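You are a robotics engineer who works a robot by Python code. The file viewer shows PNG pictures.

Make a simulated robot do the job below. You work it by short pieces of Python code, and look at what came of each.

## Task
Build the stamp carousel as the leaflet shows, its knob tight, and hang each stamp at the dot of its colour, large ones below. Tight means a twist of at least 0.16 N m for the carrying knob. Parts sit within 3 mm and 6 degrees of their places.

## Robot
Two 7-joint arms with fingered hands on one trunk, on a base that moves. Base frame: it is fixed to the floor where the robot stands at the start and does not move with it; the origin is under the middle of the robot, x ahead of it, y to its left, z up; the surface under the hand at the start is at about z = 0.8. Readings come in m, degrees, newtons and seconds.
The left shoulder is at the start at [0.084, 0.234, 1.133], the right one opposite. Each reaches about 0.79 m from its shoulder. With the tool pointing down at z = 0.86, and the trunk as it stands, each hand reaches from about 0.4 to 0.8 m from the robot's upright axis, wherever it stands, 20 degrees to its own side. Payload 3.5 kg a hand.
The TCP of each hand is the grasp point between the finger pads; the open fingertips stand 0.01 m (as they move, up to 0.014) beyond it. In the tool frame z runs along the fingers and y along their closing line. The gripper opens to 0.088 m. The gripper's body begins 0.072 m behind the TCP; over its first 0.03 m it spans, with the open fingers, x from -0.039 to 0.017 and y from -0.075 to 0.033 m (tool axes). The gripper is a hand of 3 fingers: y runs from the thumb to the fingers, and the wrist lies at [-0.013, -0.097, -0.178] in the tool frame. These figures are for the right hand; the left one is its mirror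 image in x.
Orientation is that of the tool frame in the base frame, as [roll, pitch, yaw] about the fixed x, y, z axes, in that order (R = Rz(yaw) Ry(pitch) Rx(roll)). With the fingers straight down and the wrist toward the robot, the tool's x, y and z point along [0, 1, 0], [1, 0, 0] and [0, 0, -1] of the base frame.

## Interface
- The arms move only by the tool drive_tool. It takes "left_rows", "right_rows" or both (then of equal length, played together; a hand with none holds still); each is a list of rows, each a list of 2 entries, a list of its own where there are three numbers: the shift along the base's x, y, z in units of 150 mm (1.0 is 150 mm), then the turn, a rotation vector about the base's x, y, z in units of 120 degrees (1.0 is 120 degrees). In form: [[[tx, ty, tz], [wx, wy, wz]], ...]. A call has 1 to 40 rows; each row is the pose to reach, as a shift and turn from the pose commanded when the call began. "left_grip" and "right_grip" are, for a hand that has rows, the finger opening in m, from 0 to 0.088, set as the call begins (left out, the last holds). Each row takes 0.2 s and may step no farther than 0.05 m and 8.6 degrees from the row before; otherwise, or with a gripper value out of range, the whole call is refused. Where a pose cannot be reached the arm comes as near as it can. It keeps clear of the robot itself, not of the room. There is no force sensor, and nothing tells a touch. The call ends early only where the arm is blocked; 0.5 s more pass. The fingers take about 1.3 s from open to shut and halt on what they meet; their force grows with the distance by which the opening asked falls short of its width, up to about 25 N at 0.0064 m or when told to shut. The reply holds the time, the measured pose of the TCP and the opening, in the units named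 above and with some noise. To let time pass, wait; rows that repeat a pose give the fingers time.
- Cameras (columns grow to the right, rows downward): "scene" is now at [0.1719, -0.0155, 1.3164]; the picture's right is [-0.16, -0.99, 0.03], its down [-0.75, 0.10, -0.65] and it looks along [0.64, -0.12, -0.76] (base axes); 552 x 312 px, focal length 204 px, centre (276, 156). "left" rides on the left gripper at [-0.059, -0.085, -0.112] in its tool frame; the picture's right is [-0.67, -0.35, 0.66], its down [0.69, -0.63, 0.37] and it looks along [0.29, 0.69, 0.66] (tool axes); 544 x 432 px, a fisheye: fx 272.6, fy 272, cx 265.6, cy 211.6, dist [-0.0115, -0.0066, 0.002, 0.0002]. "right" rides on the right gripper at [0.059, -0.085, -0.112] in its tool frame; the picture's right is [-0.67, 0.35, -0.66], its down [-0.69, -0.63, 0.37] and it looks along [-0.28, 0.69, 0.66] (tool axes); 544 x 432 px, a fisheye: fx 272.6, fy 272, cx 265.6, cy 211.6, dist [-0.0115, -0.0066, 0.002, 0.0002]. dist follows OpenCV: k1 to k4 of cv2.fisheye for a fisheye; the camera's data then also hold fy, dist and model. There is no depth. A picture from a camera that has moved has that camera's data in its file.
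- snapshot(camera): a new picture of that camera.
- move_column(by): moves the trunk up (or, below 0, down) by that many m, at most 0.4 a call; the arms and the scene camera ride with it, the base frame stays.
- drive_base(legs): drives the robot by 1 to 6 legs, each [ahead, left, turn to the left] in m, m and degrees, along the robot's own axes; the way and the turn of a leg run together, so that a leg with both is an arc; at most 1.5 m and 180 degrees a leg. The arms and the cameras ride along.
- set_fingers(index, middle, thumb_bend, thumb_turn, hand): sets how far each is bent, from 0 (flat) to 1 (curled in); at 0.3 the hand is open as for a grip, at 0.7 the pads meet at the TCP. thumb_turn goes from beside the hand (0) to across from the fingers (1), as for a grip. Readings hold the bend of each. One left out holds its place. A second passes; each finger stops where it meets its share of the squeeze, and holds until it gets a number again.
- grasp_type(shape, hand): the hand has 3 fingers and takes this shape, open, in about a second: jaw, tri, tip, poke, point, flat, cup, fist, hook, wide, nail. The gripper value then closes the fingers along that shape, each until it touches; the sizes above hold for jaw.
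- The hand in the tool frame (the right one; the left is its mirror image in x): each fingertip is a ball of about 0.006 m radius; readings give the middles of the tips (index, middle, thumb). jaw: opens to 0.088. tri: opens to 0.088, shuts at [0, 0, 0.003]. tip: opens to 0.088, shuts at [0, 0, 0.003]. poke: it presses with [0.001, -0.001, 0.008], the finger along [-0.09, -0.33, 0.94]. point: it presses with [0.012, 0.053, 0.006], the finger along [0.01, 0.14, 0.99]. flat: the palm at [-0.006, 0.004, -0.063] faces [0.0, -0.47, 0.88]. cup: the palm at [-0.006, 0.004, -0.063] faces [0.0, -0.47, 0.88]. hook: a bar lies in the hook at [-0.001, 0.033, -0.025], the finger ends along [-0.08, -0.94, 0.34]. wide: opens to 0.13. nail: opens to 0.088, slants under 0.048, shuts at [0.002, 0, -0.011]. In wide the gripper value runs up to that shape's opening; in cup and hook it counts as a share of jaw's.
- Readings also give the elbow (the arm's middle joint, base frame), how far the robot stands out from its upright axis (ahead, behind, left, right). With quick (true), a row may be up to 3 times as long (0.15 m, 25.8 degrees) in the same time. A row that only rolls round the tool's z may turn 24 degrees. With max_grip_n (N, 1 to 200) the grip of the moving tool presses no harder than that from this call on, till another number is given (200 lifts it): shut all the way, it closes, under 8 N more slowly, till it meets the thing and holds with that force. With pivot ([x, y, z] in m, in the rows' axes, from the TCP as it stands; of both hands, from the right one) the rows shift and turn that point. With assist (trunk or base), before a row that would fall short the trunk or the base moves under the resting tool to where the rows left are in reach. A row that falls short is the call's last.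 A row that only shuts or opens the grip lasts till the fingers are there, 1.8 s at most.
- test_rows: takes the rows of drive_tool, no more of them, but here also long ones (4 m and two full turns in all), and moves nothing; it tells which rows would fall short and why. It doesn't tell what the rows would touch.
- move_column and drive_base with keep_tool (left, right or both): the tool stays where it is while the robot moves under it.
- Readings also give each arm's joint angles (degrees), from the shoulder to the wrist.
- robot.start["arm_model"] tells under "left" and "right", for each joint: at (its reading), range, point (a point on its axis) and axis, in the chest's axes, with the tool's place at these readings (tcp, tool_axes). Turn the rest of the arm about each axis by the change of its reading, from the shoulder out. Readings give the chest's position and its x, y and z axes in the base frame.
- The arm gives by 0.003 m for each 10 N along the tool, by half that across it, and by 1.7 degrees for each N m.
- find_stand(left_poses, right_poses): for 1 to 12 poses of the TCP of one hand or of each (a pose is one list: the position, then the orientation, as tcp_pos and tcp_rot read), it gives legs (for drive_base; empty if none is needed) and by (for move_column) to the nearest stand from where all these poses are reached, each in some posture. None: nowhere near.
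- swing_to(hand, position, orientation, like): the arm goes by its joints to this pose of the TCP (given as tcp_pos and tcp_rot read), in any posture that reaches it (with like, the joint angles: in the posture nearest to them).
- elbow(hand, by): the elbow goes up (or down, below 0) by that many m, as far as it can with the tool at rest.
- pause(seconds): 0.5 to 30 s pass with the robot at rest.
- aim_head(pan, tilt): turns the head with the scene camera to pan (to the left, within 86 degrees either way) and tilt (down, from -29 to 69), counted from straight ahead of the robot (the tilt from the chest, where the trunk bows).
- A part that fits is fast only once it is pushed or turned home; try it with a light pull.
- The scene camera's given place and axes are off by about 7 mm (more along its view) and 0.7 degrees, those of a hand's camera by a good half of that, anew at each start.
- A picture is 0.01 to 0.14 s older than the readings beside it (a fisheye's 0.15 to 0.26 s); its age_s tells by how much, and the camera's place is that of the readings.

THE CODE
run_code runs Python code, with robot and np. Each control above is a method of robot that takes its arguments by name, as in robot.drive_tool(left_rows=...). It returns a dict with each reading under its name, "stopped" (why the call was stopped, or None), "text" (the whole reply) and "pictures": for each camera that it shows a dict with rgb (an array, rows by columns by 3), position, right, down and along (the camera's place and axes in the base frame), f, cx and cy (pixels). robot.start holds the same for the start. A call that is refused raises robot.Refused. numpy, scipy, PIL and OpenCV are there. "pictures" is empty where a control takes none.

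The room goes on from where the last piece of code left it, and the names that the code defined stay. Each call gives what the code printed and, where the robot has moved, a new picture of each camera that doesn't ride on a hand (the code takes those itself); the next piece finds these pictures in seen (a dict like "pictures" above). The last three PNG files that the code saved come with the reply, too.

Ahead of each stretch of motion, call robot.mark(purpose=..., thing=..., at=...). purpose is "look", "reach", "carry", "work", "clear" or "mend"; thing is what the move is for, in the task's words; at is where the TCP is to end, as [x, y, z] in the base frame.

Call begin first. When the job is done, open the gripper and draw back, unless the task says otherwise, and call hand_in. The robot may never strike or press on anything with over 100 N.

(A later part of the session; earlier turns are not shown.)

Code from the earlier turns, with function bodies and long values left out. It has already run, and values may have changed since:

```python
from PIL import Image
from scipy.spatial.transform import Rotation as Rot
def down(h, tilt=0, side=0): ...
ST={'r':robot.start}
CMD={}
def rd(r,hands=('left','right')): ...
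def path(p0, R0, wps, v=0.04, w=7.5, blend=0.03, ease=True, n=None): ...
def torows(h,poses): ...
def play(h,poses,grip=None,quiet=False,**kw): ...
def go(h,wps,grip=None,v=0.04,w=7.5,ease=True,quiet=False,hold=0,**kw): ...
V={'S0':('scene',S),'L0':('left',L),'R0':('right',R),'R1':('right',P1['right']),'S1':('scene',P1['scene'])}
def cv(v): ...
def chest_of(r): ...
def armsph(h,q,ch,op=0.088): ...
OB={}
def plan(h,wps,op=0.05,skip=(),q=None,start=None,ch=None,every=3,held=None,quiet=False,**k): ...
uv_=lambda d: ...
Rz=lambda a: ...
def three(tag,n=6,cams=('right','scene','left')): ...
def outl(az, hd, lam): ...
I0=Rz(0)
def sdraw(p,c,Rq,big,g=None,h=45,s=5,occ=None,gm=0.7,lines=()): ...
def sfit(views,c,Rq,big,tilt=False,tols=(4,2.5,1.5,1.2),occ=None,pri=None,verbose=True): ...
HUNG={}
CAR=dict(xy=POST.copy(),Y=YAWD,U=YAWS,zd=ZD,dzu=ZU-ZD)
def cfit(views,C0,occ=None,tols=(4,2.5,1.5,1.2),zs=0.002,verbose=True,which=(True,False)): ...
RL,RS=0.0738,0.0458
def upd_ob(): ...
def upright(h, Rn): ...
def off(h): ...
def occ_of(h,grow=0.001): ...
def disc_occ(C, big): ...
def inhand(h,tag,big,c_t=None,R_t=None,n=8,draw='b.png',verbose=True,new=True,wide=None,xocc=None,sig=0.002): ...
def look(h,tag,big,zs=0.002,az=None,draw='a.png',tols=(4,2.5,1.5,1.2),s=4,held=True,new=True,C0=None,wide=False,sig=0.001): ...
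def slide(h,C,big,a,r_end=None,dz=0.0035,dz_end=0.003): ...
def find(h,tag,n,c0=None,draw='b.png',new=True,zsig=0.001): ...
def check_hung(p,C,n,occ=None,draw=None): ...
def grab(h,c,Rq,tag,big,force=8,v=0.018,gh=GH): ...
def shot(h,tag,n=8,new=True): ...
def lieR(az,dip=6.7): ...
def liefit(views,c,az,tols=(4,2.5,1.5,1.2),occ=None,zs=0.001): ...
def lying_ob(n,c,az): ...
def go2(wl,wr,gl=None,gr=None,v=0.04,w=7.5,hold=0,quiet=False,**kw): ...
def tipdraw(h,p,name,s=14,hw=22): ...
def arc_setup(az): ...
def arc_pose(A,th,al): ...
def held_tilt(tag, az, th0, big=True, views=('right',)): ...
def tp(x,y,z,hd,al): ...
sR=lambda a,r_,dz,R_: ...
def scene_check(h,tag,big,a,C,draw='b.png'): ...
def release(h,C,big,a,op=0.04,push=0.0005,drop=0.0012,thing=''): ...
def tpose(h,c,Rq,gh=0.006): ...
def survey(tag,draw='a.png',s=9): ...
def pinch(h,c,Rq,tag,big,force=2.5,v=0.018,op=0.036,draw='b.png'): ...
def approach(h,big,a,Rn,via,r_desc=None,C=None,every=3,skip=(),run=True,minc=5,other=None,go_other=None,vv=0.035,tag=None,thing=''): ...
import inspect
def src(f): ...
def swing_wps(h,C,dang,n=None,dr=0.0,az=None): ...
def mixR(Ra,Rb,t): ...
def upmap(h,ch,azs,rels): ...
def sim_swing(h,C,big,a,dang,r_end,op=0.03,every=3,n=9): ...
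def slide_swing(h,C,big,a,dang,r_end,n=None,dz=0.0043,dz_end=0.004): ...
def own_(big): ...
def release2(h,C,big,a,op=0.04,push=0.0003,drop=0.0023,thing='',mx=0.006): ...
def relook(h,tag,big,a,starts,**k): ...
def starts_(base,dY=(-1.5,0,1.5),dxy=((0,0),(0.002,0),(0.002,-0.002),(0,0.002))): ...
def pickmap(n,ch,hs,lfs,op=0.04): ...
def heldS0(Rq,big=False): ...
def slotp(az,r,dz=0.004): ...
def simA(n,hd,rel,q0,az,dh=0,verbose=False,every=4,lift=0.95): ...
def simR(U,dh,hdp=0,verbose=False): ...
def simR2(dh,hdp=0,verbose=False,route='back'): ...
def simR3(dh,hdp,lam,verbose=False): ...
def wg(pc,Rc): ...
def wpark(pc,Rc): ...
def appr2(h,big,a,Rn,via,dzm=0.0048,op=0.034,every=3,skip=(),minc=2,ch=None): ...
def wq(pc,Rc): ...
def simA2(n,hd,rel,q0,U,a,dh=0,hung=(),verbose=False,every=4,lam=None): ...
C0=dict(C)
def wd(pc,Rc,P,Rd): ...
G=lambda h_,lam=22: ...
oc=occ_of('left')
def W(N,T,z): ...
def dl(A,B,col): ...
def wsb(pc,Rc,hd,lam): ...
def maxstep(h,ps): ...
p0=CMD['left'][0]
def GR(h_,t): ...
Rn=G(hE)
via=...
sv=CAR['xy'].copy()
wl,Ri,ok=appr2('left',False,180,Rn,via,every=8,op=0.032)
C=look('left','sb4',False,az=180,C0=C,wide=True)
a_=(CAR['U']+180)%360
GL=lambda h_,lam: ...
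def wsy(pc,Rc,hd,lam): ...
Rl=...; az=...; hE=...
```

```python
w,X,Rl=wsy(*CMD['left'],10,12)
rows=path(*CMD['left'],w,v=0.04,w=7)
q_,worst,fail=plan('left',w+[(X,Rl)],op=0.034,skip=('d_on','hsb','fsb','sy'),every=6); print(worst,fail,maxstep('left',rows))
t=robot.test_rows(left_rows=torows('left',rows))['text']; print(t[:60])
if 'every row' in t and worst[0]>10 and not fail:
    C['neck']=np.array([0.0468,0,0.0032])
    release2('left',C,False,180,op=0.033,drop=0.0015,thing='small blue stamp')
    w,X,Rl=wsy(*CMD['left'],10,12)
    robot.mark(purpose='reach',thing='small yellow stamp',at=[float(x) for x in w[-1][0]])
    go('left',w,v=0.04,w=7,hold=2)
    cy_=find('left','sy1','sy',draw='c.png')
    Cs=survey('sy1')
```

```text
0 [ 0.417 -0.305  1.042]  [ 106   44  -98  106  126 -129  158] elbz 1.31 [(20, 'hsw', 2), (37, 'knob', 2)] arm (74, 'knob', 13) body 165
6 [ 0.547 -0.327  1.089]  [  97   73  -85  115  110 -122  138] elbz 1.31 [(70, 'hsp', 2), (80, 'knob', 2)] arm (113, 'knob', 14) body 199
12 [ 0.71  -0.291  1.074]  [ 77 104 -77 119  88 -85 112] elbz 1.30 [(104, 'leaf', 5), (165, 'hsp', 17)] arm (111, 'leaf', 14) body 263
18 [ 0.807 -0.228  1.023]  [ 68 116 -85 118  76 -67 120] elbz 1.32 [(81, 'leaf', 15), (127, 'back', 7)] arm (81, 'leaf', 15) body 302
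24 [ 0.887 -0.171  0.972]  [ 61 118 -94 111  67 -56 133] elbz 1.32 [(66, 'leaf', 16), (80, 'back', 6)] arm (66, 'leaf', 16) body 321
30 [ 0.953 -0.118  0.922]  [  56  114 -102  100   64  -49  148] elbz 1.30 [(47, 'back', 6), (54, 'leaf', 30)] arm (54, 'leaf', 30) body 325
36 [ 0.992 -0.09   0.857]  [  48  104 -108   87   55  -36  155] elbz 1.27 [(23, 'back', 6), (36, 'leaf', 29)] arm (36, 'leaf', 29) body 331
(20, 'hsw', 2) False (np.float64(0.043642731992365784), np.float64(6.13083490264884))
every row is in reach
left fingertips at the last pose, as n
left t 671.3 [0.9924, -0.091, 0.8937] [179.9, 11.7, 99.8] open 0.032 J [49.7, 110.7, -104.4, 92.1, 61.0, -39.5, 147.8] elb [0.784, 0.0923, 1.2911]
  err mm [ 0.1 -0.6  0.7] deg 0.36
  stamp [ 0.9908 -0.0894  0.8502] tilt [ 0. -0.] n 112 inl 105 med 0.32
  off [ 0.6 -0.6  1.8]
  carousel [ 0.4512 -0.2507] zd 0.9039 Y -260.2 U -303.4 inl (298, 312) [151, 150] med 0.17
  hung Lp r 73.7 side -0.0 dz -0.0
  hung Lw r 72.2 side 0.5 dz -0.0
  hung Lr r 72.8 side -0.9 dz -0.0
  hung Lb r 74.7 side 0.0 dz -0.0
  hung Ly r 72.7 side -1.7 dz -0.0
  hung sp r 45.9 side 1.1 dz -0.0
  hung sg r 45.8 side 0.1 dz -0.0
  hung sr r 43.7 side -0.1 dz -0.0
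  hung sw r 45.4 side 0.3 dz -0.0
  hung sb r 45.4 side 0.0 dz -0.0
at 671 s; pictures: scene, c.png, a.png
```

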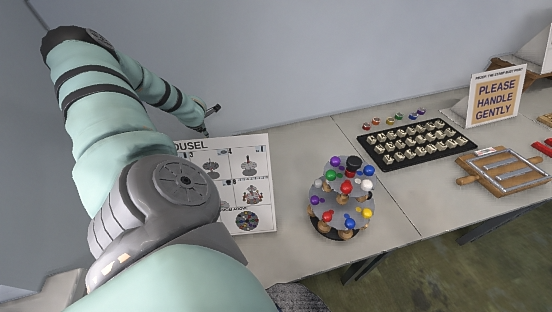

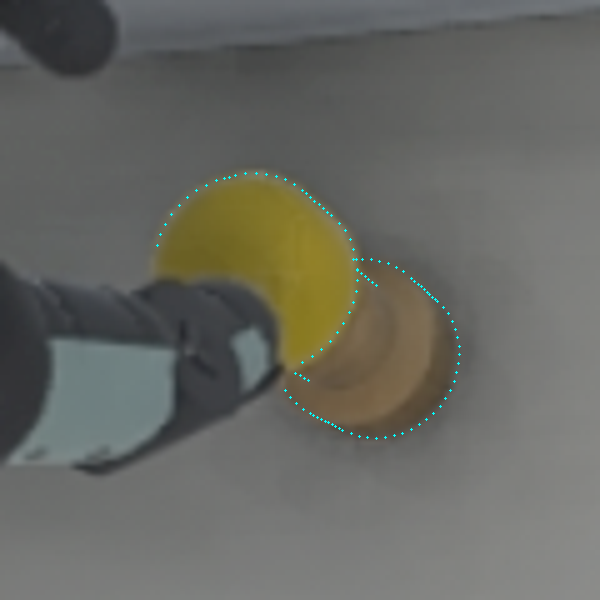

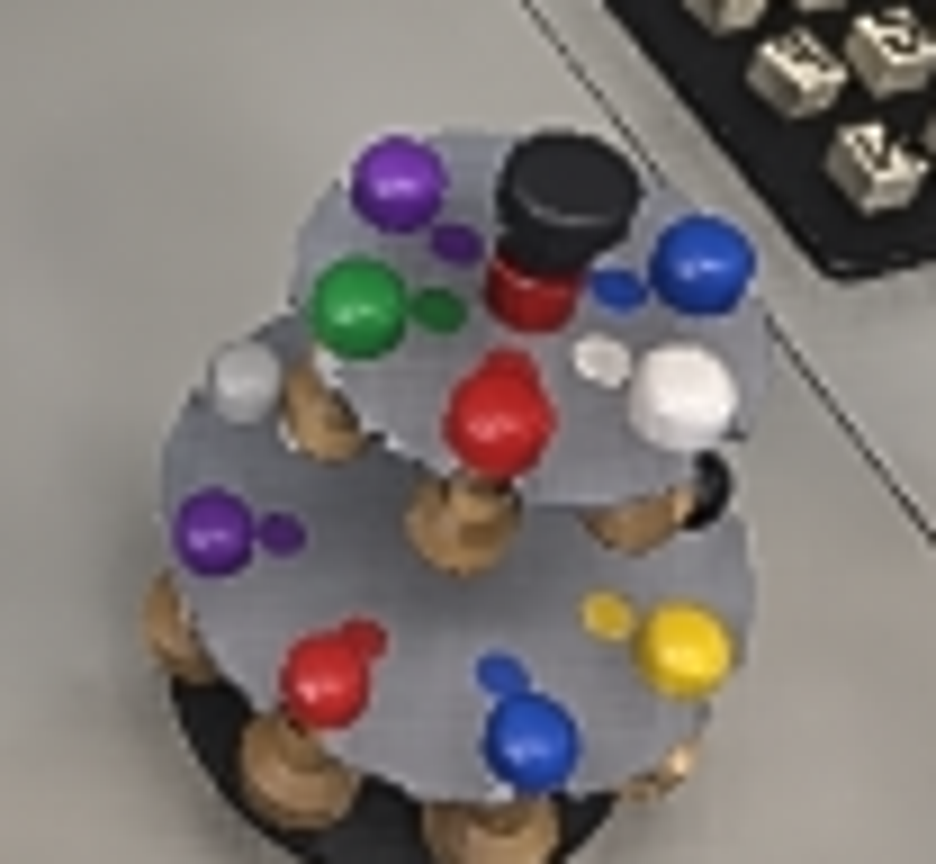

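```python
CAR.update(Y=Cs['Y'],U=Cs['U']); upd_ob()
robot.mark(purpose='reach',thing='small yellow stamp',at=[float(cy_[0]),float(cy_[1]),0.858])
pinch('left',cy_+[0,0,0.0005],Rl,'sy2',False,v=0.016,op=0.037)
OB.pop('sy')
az=(CAR['U']+240)%360
hE=az-90-360+2
lam=12
Rn=GL(hE,lam); Ri=upright('left',Rn)
p0=CMD['left'][0]
def GR(h_,t): return mixR(GL(h_,lam),Rz(h_-hE)*Ri,t)
via=[(p0+[-0.001,0,0.02],Rl,0.012),(p0+[-0.05,-0.04,0.09],GR(-5,0.1),0.035),(np.array([0.80,-0.27,1.03]),GR(-55,0.5),0.042),(np.array([0.63,-0.37,1.055]),GR(-112,1),0.042),(slotp(az+8,0.125,0.018),GR(hE+6,1),0.03)]
sv=CAR['xy'].copy(); CAR['xy']=sv+0.002*uv_(az)[:2]
wl,Ri,ok=appr2('left',False,240,Rn,via,every=5,op=0.032)
CAR['xy']=sv
print(ok,maxstep('left',path(*CMD['left'],wl,v=0.014,w=6.5)))
```

```text
held: tilt [-1.8 -0.5] grip centre in tool [ 0.5 -1.6  3.1] tips (r,z) [[16.9, 5.3], [15.8, 49.9], [16.7, 7.9]] 0.0237
  tips from the grip centre (tool axes) [[-0.3, 16.9, 0.2], [-0.5, -16.8, -1.3]]
0 [ 0.992 -0.09   0.872]  [  48  107 -105   90   57  -38  153] elbz 1.28 [(9, 'table', 32), (27, 'back', 6)] arm (41, 'leaf', 29) body 330
5 [ 0.95  -0.124  0.94 ]  [ 53 118 -99 103  60 -42 138] elbz 1.32 [(47, 'back', 6), (62, 'leaf', 30)] arm (62, 'leaf', 30) body 321
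10 [ 0.906 -0.165  0.971]  [ 56 120 -94 108  62 -41 123] elbz 1.33 [(67, 'back', 6), (74, 'leaf', 16)] arm (74, 'leaf', 16) body 318
15 [ 0.864 -0.207  0.994]  [ 58 120 -89 110  69 -38 105] elbz 1.33 [(85, 'back', 7), (89, 'leaf', 16)] arm (89, 'leaf', 16) body 319
20 [ 0.822 -0.248  1.018]  [ 61 117 -84 109  81 -38  84] elbz 1.32 [(96, 'leaf', 17), (102, 'back', 7)] arm (96, 'leaf', 17) body 321
25 [ 0.779 -0.282  1.033]  [ 65 113 -81 107  93 -38  63] elbz 1.31 [(98, 'leaf', 17), (126, 'back', 7)] arm (98, 'leaf', 17) body 323
30 [ 0.735 -0.308  1.04 ]  [ 67 108 -79 105 105 -40  43] elbz 1.30 [(101, 'leaf', 17), (155, 'back', 10)] arm (101, 'leaf', 17) body 318
35 [ 0.691 -0.334  1.046]  [ 70 101 -76 100 117 -45  26] elbz 1.29 [(113, 'leaf', 17), (173, 'back', 15)] arm (113, 'leaf', 17) body 313
40 [ 0.647 -0.36   1.053]  [ 72  93 -73  93 128 -53  12] elbz 1.27 [(132, 'leaf', 17), (147, 'hLo', 32)] arm (132, 'leaf', 17) body 307
45 [ 0.6   -0.366  1.051]  [ 72  86 -71  91 134 -59   1] elbz 1.26 [(112, 'd_on', 32), (116, 'hLo', 32)] arm (128, 'leaf', 23) body 298
50 [ 0.552 -0.358  1.045]  [ 73  81 -69  90 139 -65  -8] elbz 1.25 [(73, 'd_on', 32), (85, 'hLo', 32)] arm (118, 'leaf', 23) body 287
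55 [ 0.501 -0.341  1.035]  [ 73  75 -69  93 140 -69 -12] elbz 1.24 [(31, 'd_on', 34), (58, 'hLg', 32)] arm (107, 'knob', 13) body 275
57 [ 0.484 -0.32   1.03 ]  [ 73  76 -69  99 138 -66 -11] elbz 1.24 [(5, 'd_on', 34), (34, 'hsb', 0)] arm (82, 'knob', 13) body 256
worst (5, 'd_on', 34) in slot (6, 'hsb', 0) [ 72.  79. -70. 106. 135. -62.  -7.] False every row is in reach
True (np.float64(0.03425821872135826), np.float64(6.362240619680836))
at 674 s; pictures: scene, b.png
```

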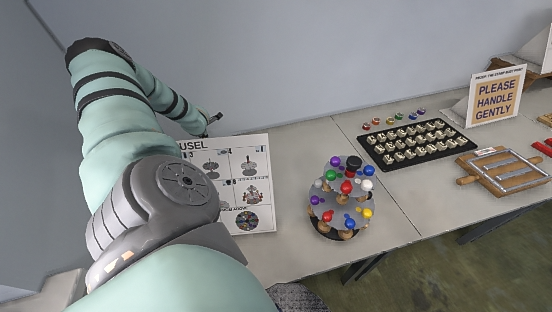

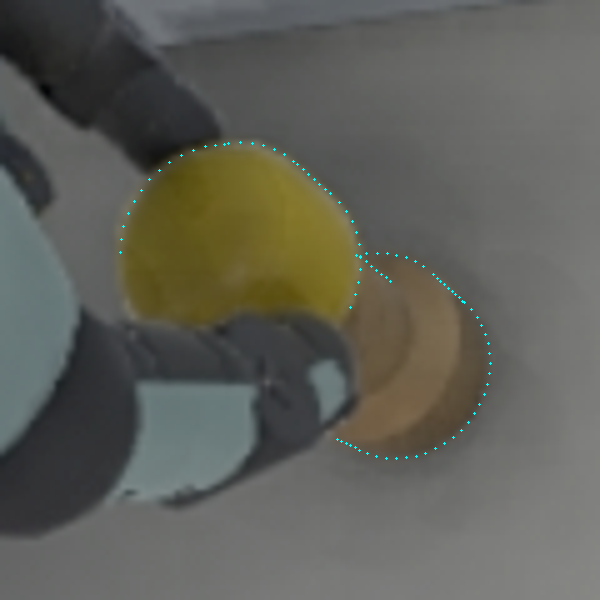

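```python
robot.mark(purpose='carry',thing='small yellow stamp',at=[float(x) for x in wl[-1][0]])
go('left',wl,v=0.014,w=7,hold=2)
C=look('left','sy3',False,az=240,wide=True)
print(C)
try: scene_check('left','sy3',False,240,C)
except Exception as e: print('scene',e)
```

```text
left t 680.6 [0.4834, -0.32, 1.0294] [-177.8, 12.0, -60.8] open 0.0183 J [72.9, 77.0, -70.8, 99.2, 138.4, -64.6, -12.1] elb [0.7384, -0.0756, 1.2474]
  err mm [-0.4 -0.2 -0.2] deg 0.29
  carousel [ 0.4523 -0.251 ] zd 0.9030 Y -260.1 U -303.2 inl (178, 198) [56, 131] med 0.16
  held: tilt [-1.4 -1.4] grip centre in tool [ 0.7 -1.5  3.3] tips (r,z) [[17.0, 4.8], [15.8, 51.4], [16.7, 6.8]] 0.0183
  neck: r 76.0 side -2.8 mm, head over disc 3.0 mm off [1.4 1.4 2.5]
{'xy': array([ 0.4523, -0.251 ]), 'Y': np.float64(-260.1338168085772), 'U': np.float64(-303.2072320381996), 'zd': np.float64(0.9030311307349557), 'dzu': np.float64(0.11172085035348768), 'q': (178, 198), 'neck': array([ 0.076 , -0.0028,  0.003 ])}
  carousel [ 0.4515 -0.2512] zd 0.9031 Y -260.3 U -303.3 inl (297, 311) [148, 152] med 0.19
  scene: neck r 76.0 side -1.9
at 681 s; pictures: scene, a.png, b.png
```

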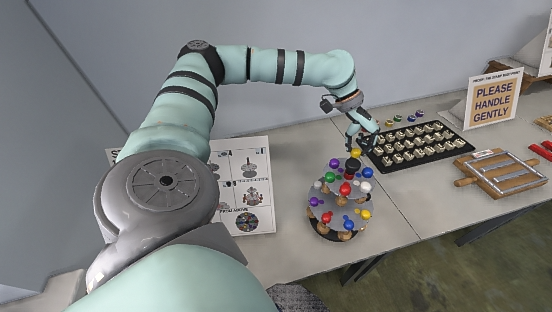

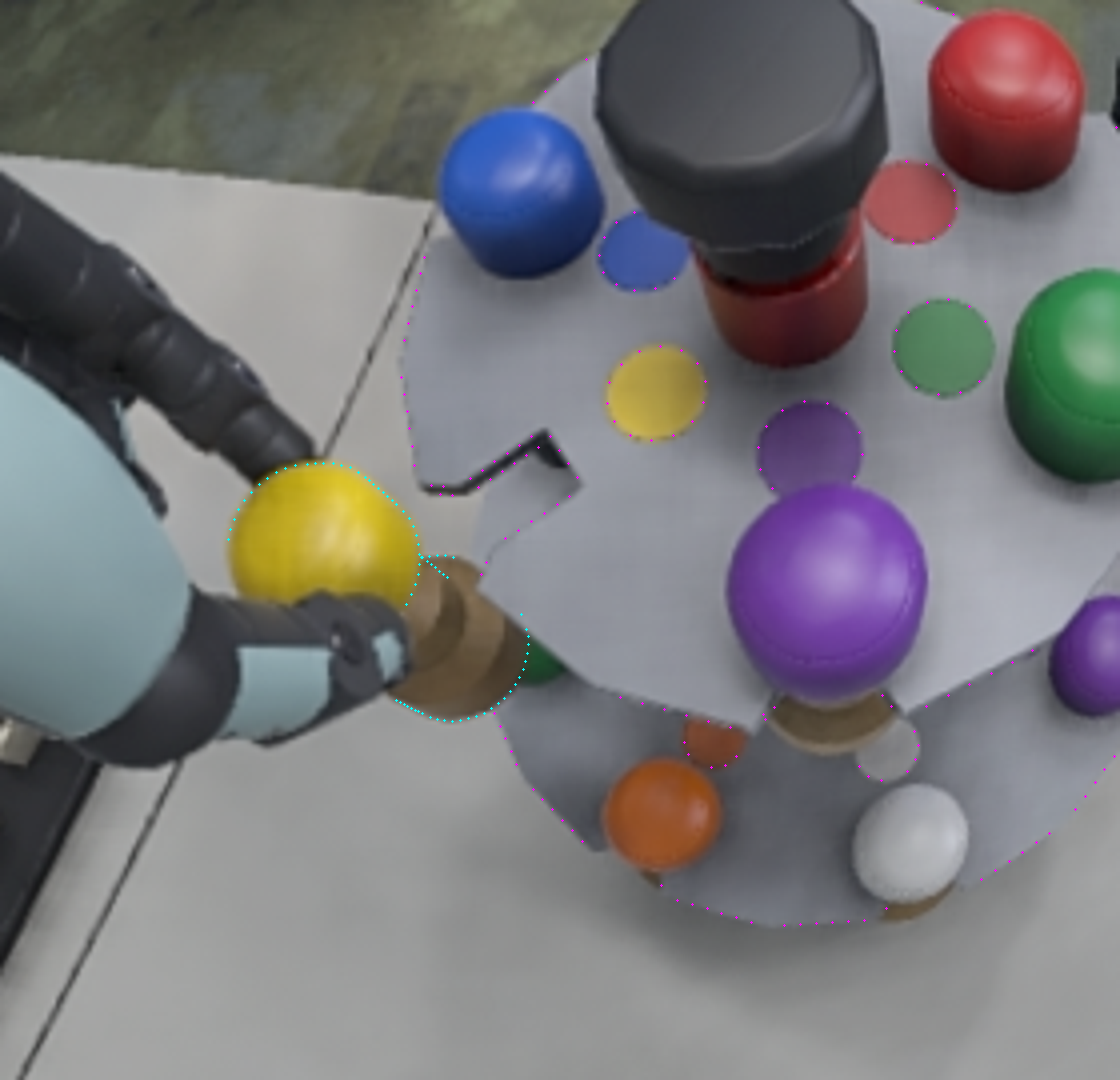

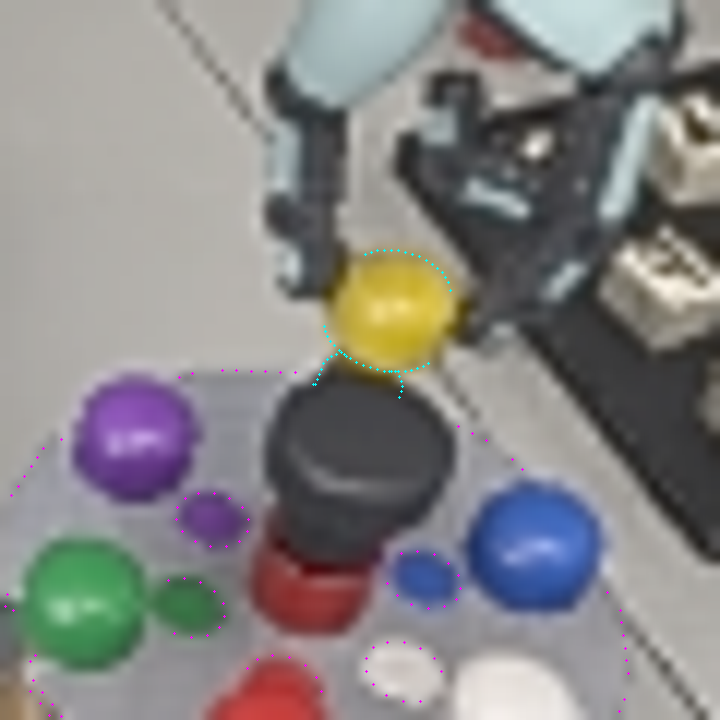

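```python
C['neck']=np.array([0.076,-0.0023,0.0036])
C1=dict(C); C1['xy']=C['xy']
ps=slide_swing('left',C1,False,240,47,RS+0.0025,dz=0.0045,dz_end=0.0043)
q_,worst,fail=plan('left',ps,op=0.024,skip=own_(False),every=5); print(worst,fail)
t=robot.test_rows(left_rows=torows('left',ps))['text']; print(t[:60])
if worst[0]>8 and not fail and 'every row' in t:
    robot.mark(purpose='carry',thing='small yellow stamp',at=[float(x) for x in ps[4][0]])
    play('left',ps[:5]+[ps[4]],quiet=True)
    C2=look('left','sy4',False,az=240,C0=C,wide=True)
    print(C2)
```

```text
0 [ 0.479 -0.306  1.03 ]  [ 73  78 -71 102 137 -63 -11] elbz 1.25 [(38, 'knob', 0), (40, 'slL', 0)] arm (71, 'knob', 13) body 243
5 [ 0.482 -0.289  1.03 ]  [ 73  84 -73 112 126 -52   3] elbz 1.26 [(26, 'knob', 0), (28, 'slL', 0)] arm (61, 'knob', 13) body 212
10 [ 0.491 -0.281  1.03 ]  [ 74  90 -77 120 110 -45  25] elbz 1.28 [(26, 'knob', 0), (29, 'slL', 0)] arm (61, 'knob', 13) body 191
15 [ 0.498 -0.27   1.03 ]  [ 75  93 -79 128  91 -45  55] elbz 1.28 [(27, 'knob', 0), (29, 'slL', 0)] arm (62, 'knob', 13) body 172
17 [ 0.5   -0.266  1.03 ]  [ 75  94 -79 131  84 -48  67] elbz 1.29 [(27, 'knob', 0), (30, 'slL', 0)] arm (62, 'knob', 13) body 165
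(25, 'knob', 0) False
every row is in reach
left fingertips at the last pose, as n
  carousel [ 0.4528 -0.2503] zd 0.9039 Y -260.2 U -303.3 inl (148, 154) [43, 100] med 0.15
  held: tilt [-1.8 -0.9] grip centre in tool [-0.  -1.4  3.8] tips (r,z) [[16.9, 5.2], [17.0, 51.6], [16.2, 7.1]] 0.0169
  neck: r 47.9 side -0.1 mm, head over disc 3.4 mm off [0.6 0.8 1.6]
{'xy': array([ 0.4528, -0.2503]), 'Y': np.float64(-260.24032114520276), 'U': np.float64(-303.27771191213213), 'zd': np.float64(0.9038861016426337), 'dzu': np.float64(0.11172085035348768), 'q': (148, 154), 'neck': array([ 0.0479, -0.0001,  0.0034])}
at 682 s; pictures: scene, a.png
```

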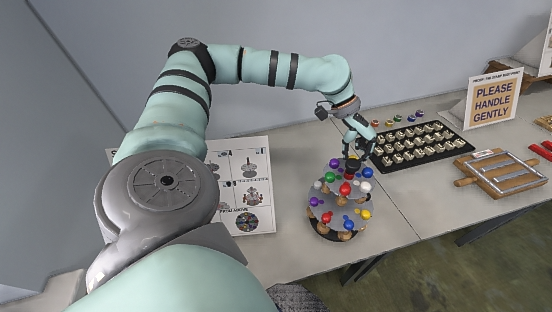

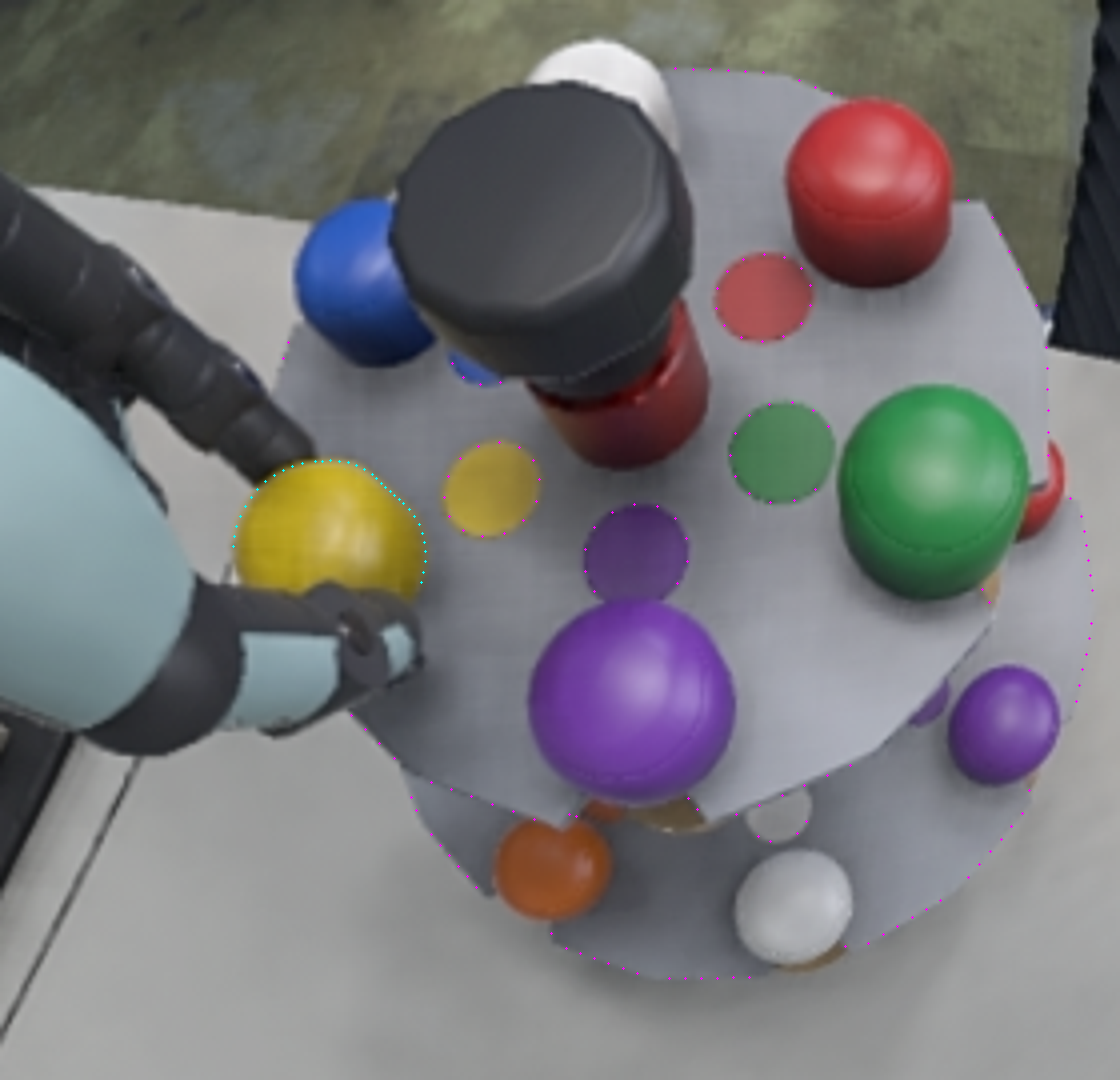

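```python
sw=swing_wps('left',C2,47,n=14,dr=0.0005,az=C2['U']+240)
robot.mark(purpose='work',thing='upper disc, turned to stand as the leaflet shows',at=[float(x) for x in sw[-1][0]])
play('left',sw+[sw[-1]]*2)
best=None
for dY in (0,6,12,20,30):
    C0=dict(C2); C0['U']=C2['U']+45; C0['Y']=C2['Y']+dY
    CAR.update(U=C0['U'],Y=C0['Y']); upd_ob()
    ps_=three('sy5',16,('scene',))[0] if dY==0 else ps_
    oc=np.vstack([armsph(h,np.array(ST['r'][h+'_joint angles']),chest_of(ST['r']),0.02) for h in ('left','right')])
    Cs,_=cfit([ps_],dict(CAR),oc,tols=(3,2,1.5,1.2))
    if best is None or Cs['q'][0]>best['q'][0]: best=Cs
CAR.update(U=best['U'],Y=best['Y']); upd_ob()
C0=dict(C2,U=best['U'],Y=best['Y'])
C=look('left','sy5',False,az=240,C0=C0,wide=True)
print(C)
```

```text
left t 685.3 [0.5, -0.2647, 1.0303] [-178.0, 11.8, -14.1] open 0.0168 J [72.7, 94.9, -76.0, 131.3, 84.5, -48.0, 66.7] elb [0.7714, 0.001, 1.2859]
  err mm [-0.   0.7  0. ] deg 0.11
  carousel [ 0.4511 -0.2504] zd 0.9042 Y -253.2 U -259.0 inl (317, 345) [167, 167] med 0.17
Traceback (most recent call last):
  File "code365", line 10, in <module>
    Cs,_=cfit([ps_],dict(CAR),oc,tols=(3,2,1.5,1.2))
    ^^^^
ValueError: too many values to unpack (expected 2)
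at 685 s; pictures: scene
```

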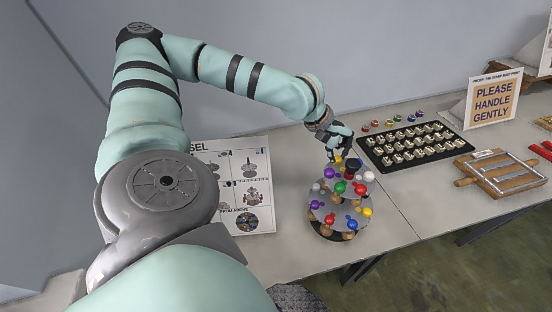

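```python
CAR.update(U=-259.0,Y=-253.2); upd_ob()
C0=dict(C2,U=-259.0,Y=-253.2)
C=look('left','sy5',False,az=240,C0=C0,wide=True)
try: scene_check('left','sy5',False,240,C)
except Exception as e: print('scene',e)
print(C)
```

```text
carousel [ 0.4537 -0.2522] zd 0.9038 Y -252.2 U -258.1 inl (137, 156) [50, 95] med 0.23
  held: tilt [-8.5 -6.5] grip centre in tool [ 0.7 -2.4  4.9] tips (r,z) [[14.5, 9.9], [22.2, 50.3], [12.8, 7.1]] 0.0168
  neck: r 50.4 side 4.6 mm, head over disc 2.1 mm off [-0.8  2.1  1.9]
  carousel [ 0.4512 -0.2506] zd 0.9038 Y -253.2 U -258.8 inl (310, 330) [169, 150] med 0.16
  scene: neck r 50.8 side 5.6
{'xy': array([ 0.4537, -0.2522]), 'Y': np.float64(-252.1745507456309), 'U': np.float64(-258.1317272086524), 'zd': np.float64(0.9037948148586142), 'dzu': np.float64(0.11172085035348768), 'q': (137, 156), 'neck': array([0.0504, 0.0046, 0.0021])}
at 685 s; pictures: a.png, b.png
```

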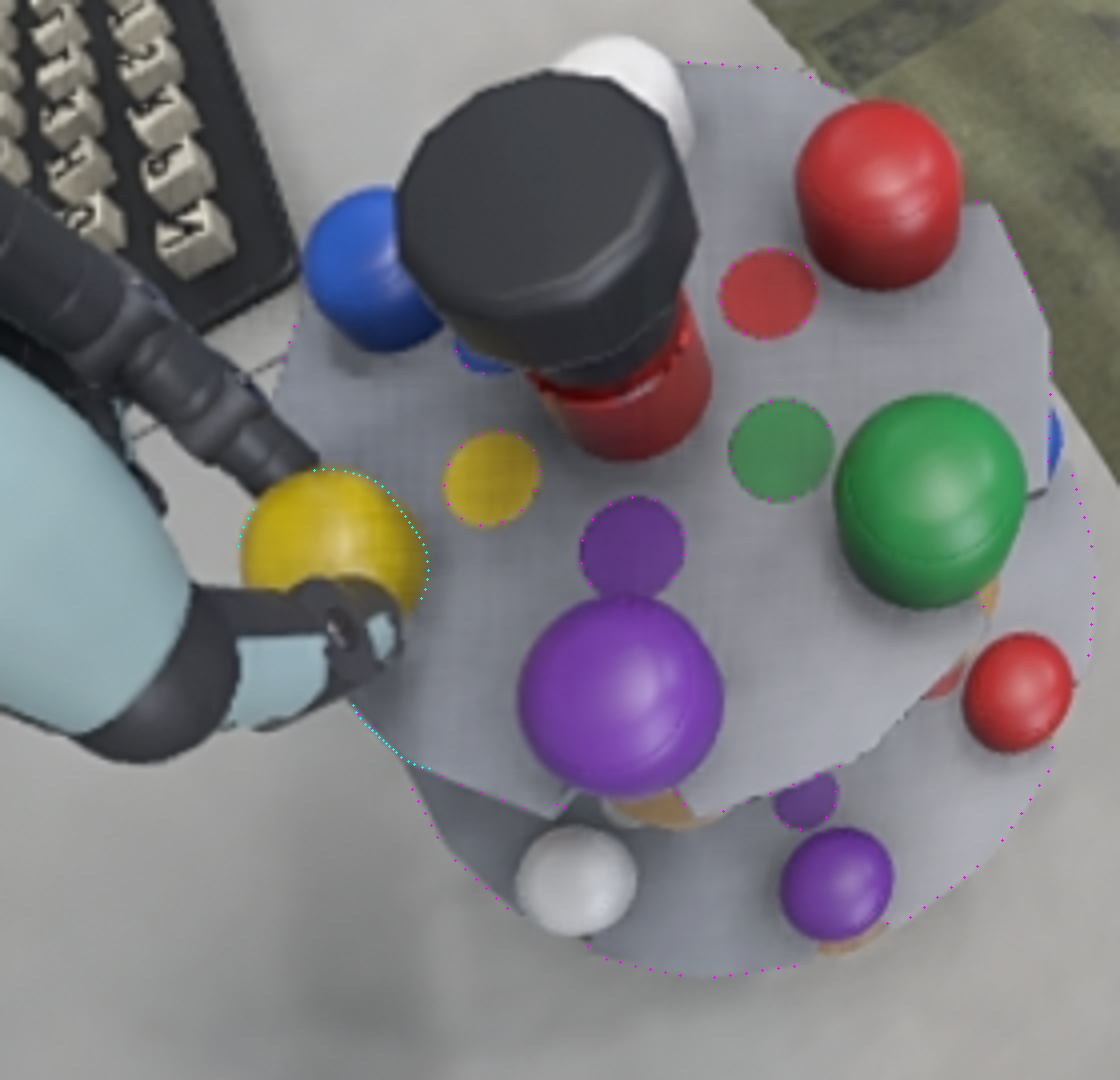

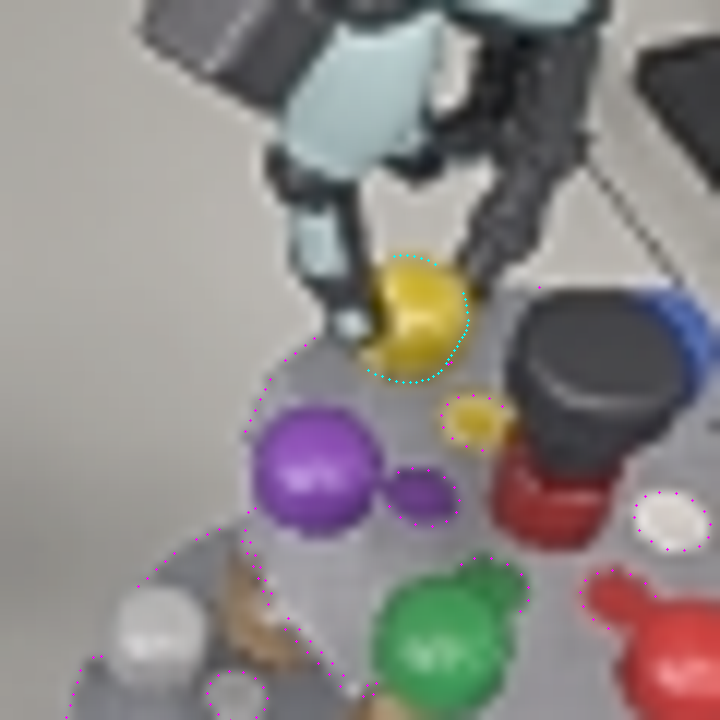

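```python
src(check_hung); src(sfit)
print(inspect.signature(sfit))
print([k for k in V if 'sy5' in k])
```

```text
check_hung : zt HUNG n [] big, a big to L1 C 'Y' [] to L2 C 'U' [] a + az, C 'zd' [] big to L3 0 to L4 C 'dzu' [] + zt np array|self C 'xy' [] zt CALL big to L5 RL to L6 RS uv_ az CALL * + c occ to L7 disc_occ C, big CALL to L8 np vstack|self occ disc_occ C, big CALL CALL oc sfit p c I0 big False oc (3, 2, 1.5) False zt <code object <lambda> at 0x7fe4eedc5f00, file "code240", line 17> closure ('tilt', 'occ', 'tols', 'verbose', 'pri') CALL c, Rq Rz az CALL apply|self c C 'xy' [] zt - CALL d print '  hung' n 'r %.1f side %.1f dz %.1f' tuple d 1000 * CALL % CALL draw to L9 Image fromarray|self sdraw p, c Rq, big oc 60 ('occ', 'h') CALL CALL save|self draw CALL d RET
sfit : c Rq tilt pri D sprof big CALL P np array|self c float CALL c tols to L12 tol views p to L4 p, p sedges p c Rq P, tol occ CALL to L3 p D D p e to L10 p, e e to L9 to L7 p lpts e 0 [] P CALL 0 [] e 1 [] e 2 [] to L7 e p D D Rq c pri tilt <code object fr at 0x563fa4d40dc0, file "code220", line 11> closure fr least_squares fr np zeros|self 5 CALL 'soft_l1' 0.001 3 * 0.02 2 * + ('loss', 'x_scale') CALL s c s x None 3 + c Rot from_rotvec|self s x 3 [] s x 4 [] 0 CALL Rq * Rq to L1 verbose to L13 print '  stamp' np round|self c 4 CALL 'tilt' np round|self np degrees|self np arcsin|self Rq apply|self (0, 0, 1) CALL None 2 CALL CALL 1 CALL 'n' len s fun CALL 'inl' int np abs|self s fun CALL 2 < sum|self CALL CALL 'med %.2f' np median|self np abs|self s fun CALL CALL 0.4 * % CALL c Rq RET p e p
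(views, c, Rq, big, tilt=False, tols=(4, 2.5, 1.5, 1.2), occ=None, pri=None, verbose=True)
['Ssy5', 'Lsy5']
at 685 s; pictures: none, as the robot has not moved
```

```python
pL=cv('Lsy5'); pS=cv('Ssy5')
CS=cfit([pS],dict(CAR),oc,tols=(2,1.5,1.2))
CL=cfit([pL],dict(C),occ_of('left'),tols=(2,1.5,1.2))
def shifted(p,Cp,Cref):
    # move the camera so that its carousel fit coincides with the reference one
    q=dict(p); Rr_=Rz(Cref['U']-Cp['U'])
    o0=np.array([*Cp['xy'],Cp['zd']]); o1=np.array([*Cref['xy'],Cref['zd']])
    q['position']=o1+Rr_.apply(np.array(p['position'])-o0)
    for k in ('right','down','along'): q[k]=Rr_.apply(np.array(p[k]))
    return q
pL2=shifted(pL,CL,CS)
azy=CS['U']+240; zt=CS['zd']+CS['dzu']
c0=np.array([*CS['xy'],zt+0.002])+0.048*uv_(azy)
ocL=occ_of('left',0.002).copy(); ocL[:,:3]=np.array([*CS['xy'],CS['zd']])+Rz(CS['U']-CL['U']).apply(ocL[:,:3]-np.array([*CL['xy'],CL['zd']]))
body=np.array([[*(c0+[0,0,z]),r_] for z,r_ in ((-0.012,0.0085),(-0.022,0.014),(-0.034,0.018),(-0.045,0.018))])
def rel_(c): return np.round(Rz(-azy).apply(c-np.array([*CS['xy'],zt]))*1000,1)
xo=np.vstack([ocL,disc_occ(CS,False)])
c,_=sfit([pL2,pS],c0,I0,False,occ=xo,tols=(3,2,1.5,1.2)); print('both',rel_(c))
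for dz in (0,0.002,0.004):
    for p_,nm in ((pL2,'hand'),(pS,'scene')):
        c1,_=sfit([p_],c0,I0,False,occ=xo,tols=(3,2,1.5,1.2),pri=lambda c_,R_:[(c_[2]-zt-dz)/0.0001],verbose=False); print(nm,rel_(c1))
Image.fromarray(sdraw(pL2,c,I0,False,occ=xo,h=45,s=10)).save('a.png')
Image.fromarray(sdraw(pS,c,I0,False,occ=xo,h=20,s=20)).save('b.png')
```

```text
carousel [ 0.4511 -0.2504] zd 0.9042 Y -253.2 U -259.0 inl (317, 346) [168, 167] med 0.17
  carousel [ 0.4537 -0.2522] zd 0.9038 Y -252.2 U -258.1 inl (143, 167) [50, 106] med 0.25
  stamp [ 0.4983 -0.2642  1.0175] tilt [0. 0.] n 56 inl 56 med 0.19
both [49.2  2.2  1.6]
hand [49.5  1.2  0. ]
scene [50.7  2.   0. ]
hand [49.1  2.4  2. ]
scene [49.3  3.9  2. ]
hand [48.7  3.7  4. ]
scene [47.9  4.9  4. ]
at 685 s; pictures: a.png, b.png
```

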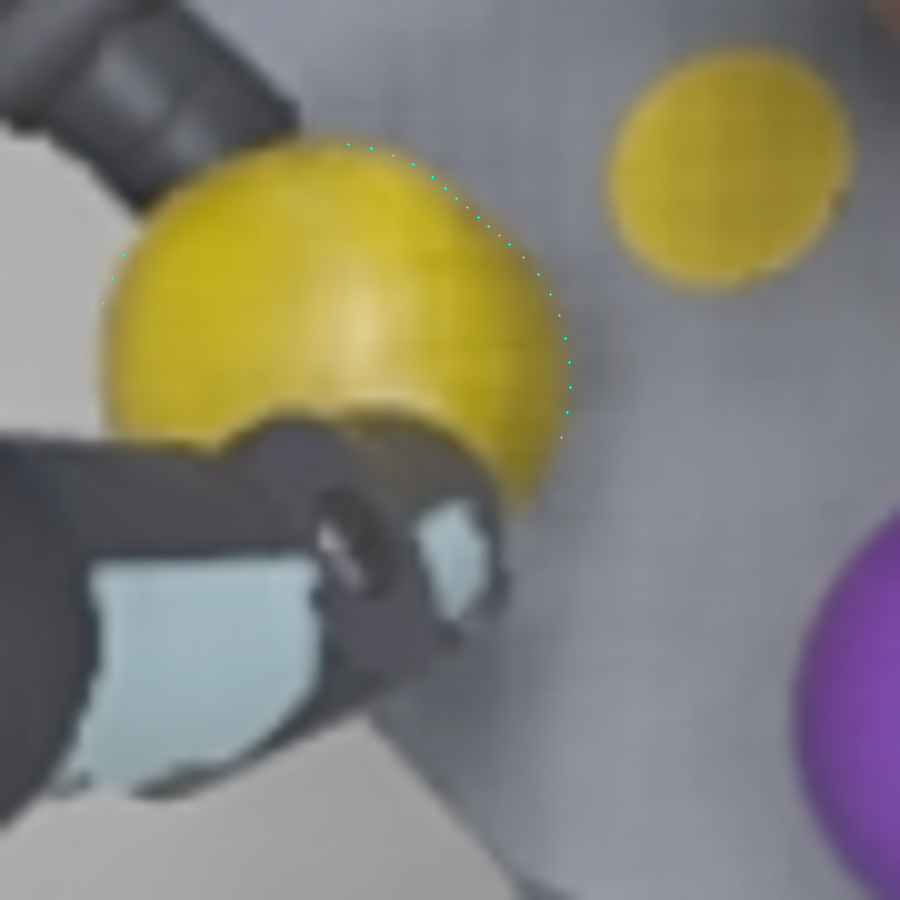

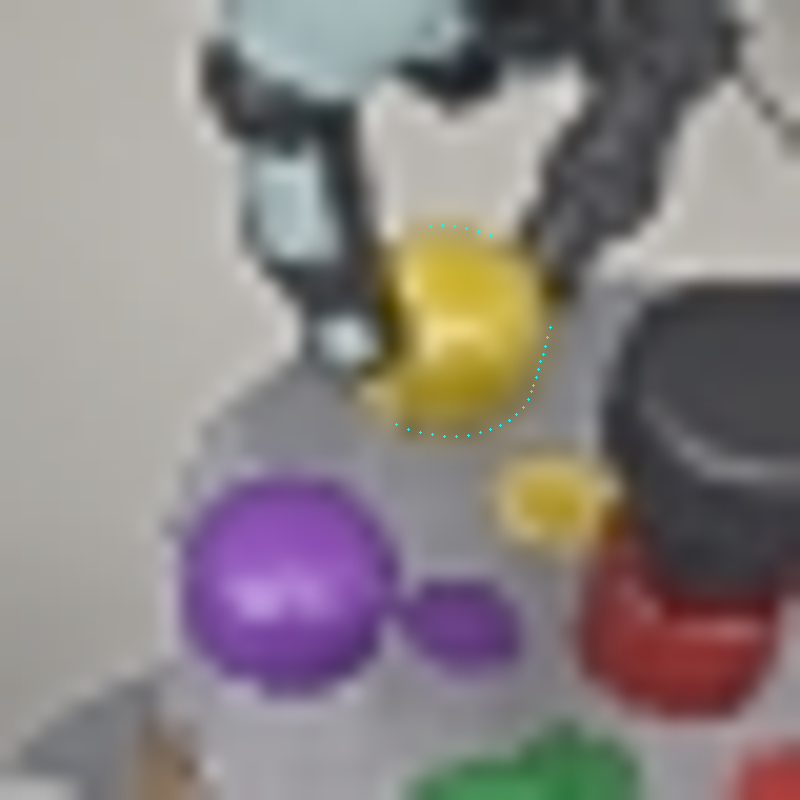

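```python
C['U']=CL['U']
sw=swing_wps('left',CL,5.0,n=3,dr=-0.0036,az=CL['U']+240)
azn=CL['U']+245
last=(sw[-1][0]-0.0012*uv_(azn+90)+[0,0,-0.0005],sw[-1][1])
robot.mark(purpose='carry',thing='small yellow stamp',at=[float(x) for x in last[0]])
play('left',sw+[sw[-1],last,last])
def headfit(tag,U0,Y0):
    pL=shot('left',tag,8); pS=three(tag,16,('scene',))[0]
    oc=np.vstack([armsph(h,np.array(ST['r'][h+'_joint angles']),chest_of(ST['r']),0.02) for h in ('left','right')])
    CAR.update(U=U0,Y=Y0); upd_ob()
    CS=cfit([pS],dict(CAR),oc,tols=(3,2,1.5,1.2))
    CL_=cfit([pL],dict(CL,U=CS['U']+0.8,Y=CS['Y']+0.8),occ_of('left'),tols=(4,2.5,1.5,1.2))
    pL2=shifted(pL,CL_,CS)
    azy=CS['U']+240; zt=CS['zd']+CS['dzu']
    c0=np.array([*CS['xy'],zt+0.001])+0.0465*uv_(azy)
    ocL=occ_of('left',0.002).copy(); ocL[:,:3]=np.array([*CS['xy'],CS['zd']])+Rz(CS['U']-CL_['U']).apply(ocL[:,:3]-np.array([*CL_['xy'],CL_['zd']]))
    xo=np.vstack([ocL,disc_occ(CS,False)])
    rel_=lambda c:np.round(Rz(-azy).apply(c-np.array([*CS['xy'],zt]))*1000,1)
    c,_=sfit([pL2,pS],c0,I0,False,occ=xo,tols=(3,2,1.5,1.2)); print('both',rel_(c))
    for p_,nm in ((pL2,'hand'),(pS,'scene')):
        c1,_=sfit([p_],c0,I0,False,occ=xo,tols=(3,2,1.5,1.2),pri=lambda c_,R_:[(c_[2]-zt-0.001)/0.0001],verbose=False); print(nm,rel_(c1))
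    Image.fromarray(sdraw(pL2,c,I0,False,occ=xo,h=100,s=5)).save('a.png')
    return CS,CL_,rel_(c)
CS,CL,d=headfit('sy6',-254.5,-252.5)
```

```text
left t 686.6 [0.4969, -0.2613, 1.0312] [-177.7, 11.9, -8.8] open 0.0168 J [72.7, 94.7, -75.6, 133.9, 80.0, -51.8, 77.8] elb [0.7714, 0.001, 1.2859]
  err mm [-0.5  0.3  1.4] deg 0.3
  carousel [ 0.451  -0.2504] zd 0.9041 Y -252.1 U -253.8 inl (307, 340) [171, 158] med 0.18
  carousel [ 0.453  -0.2509] zd 0.9033 Y -252.0 U -254.1 inl (148, 157) [46, 100] med 0.18
  stamp [ 0.4966 -0.2601  1.0165] tilt [0. 0.] n 52 inl 46 med 0.35
both [46.6  1.4  0.8]
hand [46.6  1.6  1. ]
scene [47.1  0.8  1. ]
at 687 s; pictures: scene, a.png
```

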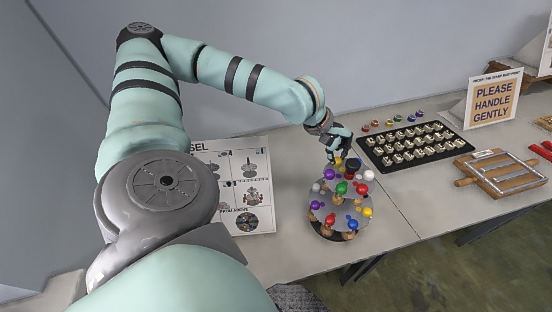

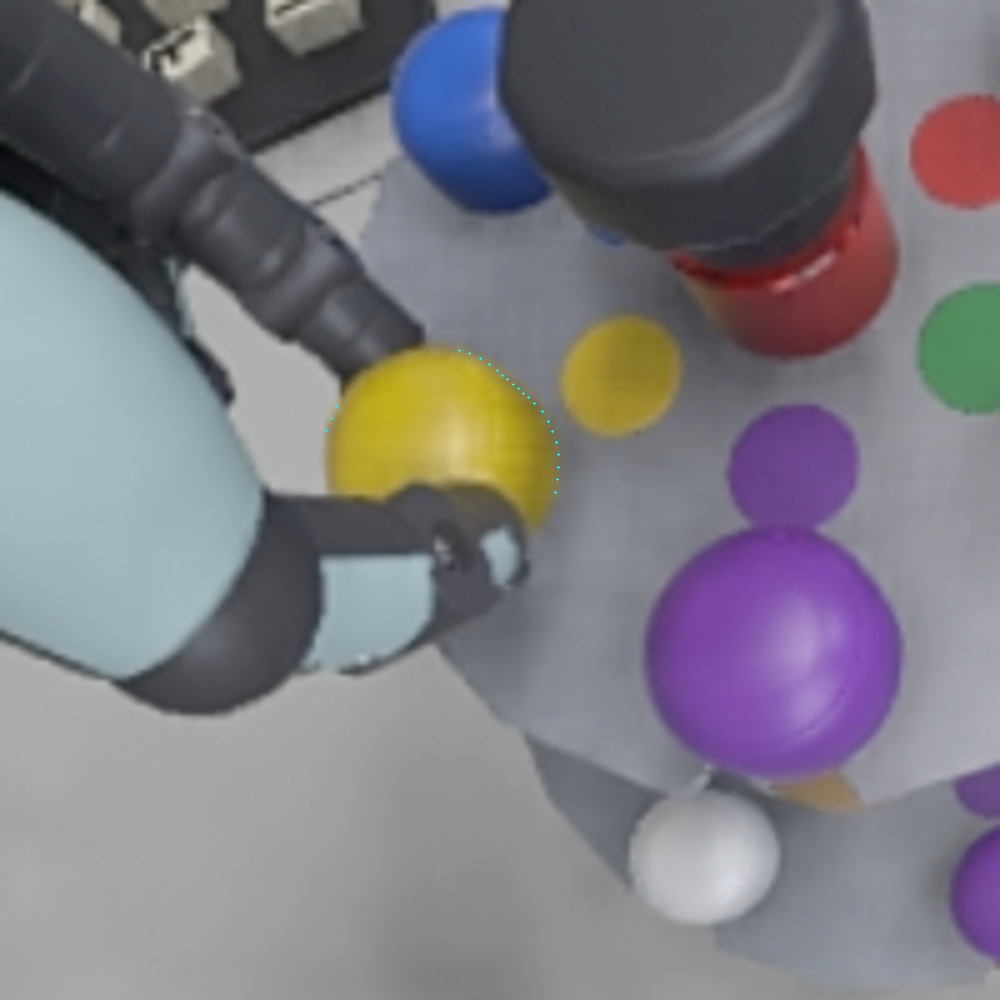

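```python
CAR.update(U=CS['U'],Y=CS['Y']); HUNG['sy']=(False,240); upd_ob()
a_=CS['U']+240
def wfin(pc,Rc): return [(pc+0.018*uv_(a_)+[0,0,0.028],Rc,0.018),(np.array([0.57,-0.315,1.115]),Rz(-12)*Rc,0.03)]
q_,worst,fail=plan('left',wfin(*CMD['left']),op=0.033,skip=('d_on','hsy','fsy'),every=2); print(worst,fail)
if worst[0]>8 and not fail:
    Cr=dict(CL,U=CS['U'],neck=np.array([0.0465,0,0.0012]))
    release2('left',Cr,False,240,op=0.033,push=0.0,drop=0.0008,thing='small yellow stamp')
    w=wfin(*CMD['left'])
    robot.mark(purpose='clear',thing='small yellow stamp',at=[float(x) for x in w[-1][0]])
    go('left',w,v=0.03,hold=2)
    Cs=survey('fin1')
    p=shot('left','fin1',12)
    Image.fromarray(p['rgb'].astype(np.uint8)).resize((1088,864),Image.BICUBIC).save('b.png')
```

```text
0 [ 0.507 -0.264  1.045]  [ 74  96 -75 132  85 -52  74] elbz 1.29 [(18, 'hsb', 0), (19, 'hsp', 2)] arm (76, 'knob', 13) body 164
2 [ 0.53  -0.279  1.073]  [ 77  99 -74 126  99 -51  56] elbz 1.30 [(51, 'hsb', 0), (59, 'hsp', 2)] arm (114, 'knob', 13) body 188
4 [ 0.557 -0.303  1.101]  [ 79  98 -73 116 117 -54  36] elbz 1.30 [(92, 'hsb', 0), (99, 'knob', 2)] arm (149, 'leaf', 15) body 225
5 [ 0.57  -0.315  1.115]  [ 80  97 -72 110 124 -58  27] elbz 1.30 [(113, 'hsb', 0), (120, 'knob', 2)] arm (166, 'leaf', 14) body 245
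(18, 'hsb', 0) False
left t 690.8 [0.5707, -0.3149, 1.1166] [-177.7, 11.6, -20.9] open 0.0323 J [78.7, 97.7, -70.1, 110.3, 124.5, -58.8, 27.7] elb [0.7681, 0.0135, 1.3013]
  err mm [0.7 0.1 1.6] deg 0.32
  carousel [ 0.4511 -0.2504] zd 0.9042 Y -252.2 U -254.3 inl (315, 334) [172, 151] med 0.19
  hung Lp r 73.6 side 0.2 dz -0.0
  hung Lw r 75.0 side -0.1 dz -0.0
  hung Lr r 73.1 side -0.6 dz -0.0
  hung Lb r 75.0 side 0.2 dz -0.0
  hung Ly r 72.9 side -1.5 dz -0.0
  hung sp r 46.0 side 0.6 dz -0.0
  hung sg r 46.0 side -0.5 dz -0.0
  hung sr r 46.0 side -1.1 dz 0.0
  hung sw r 44.7 side -0.4 dz -0.0
  hung sy r 44.7 side 1.8 dz -0.0
at 691 s; pictures: scene, a.png, b.png
```

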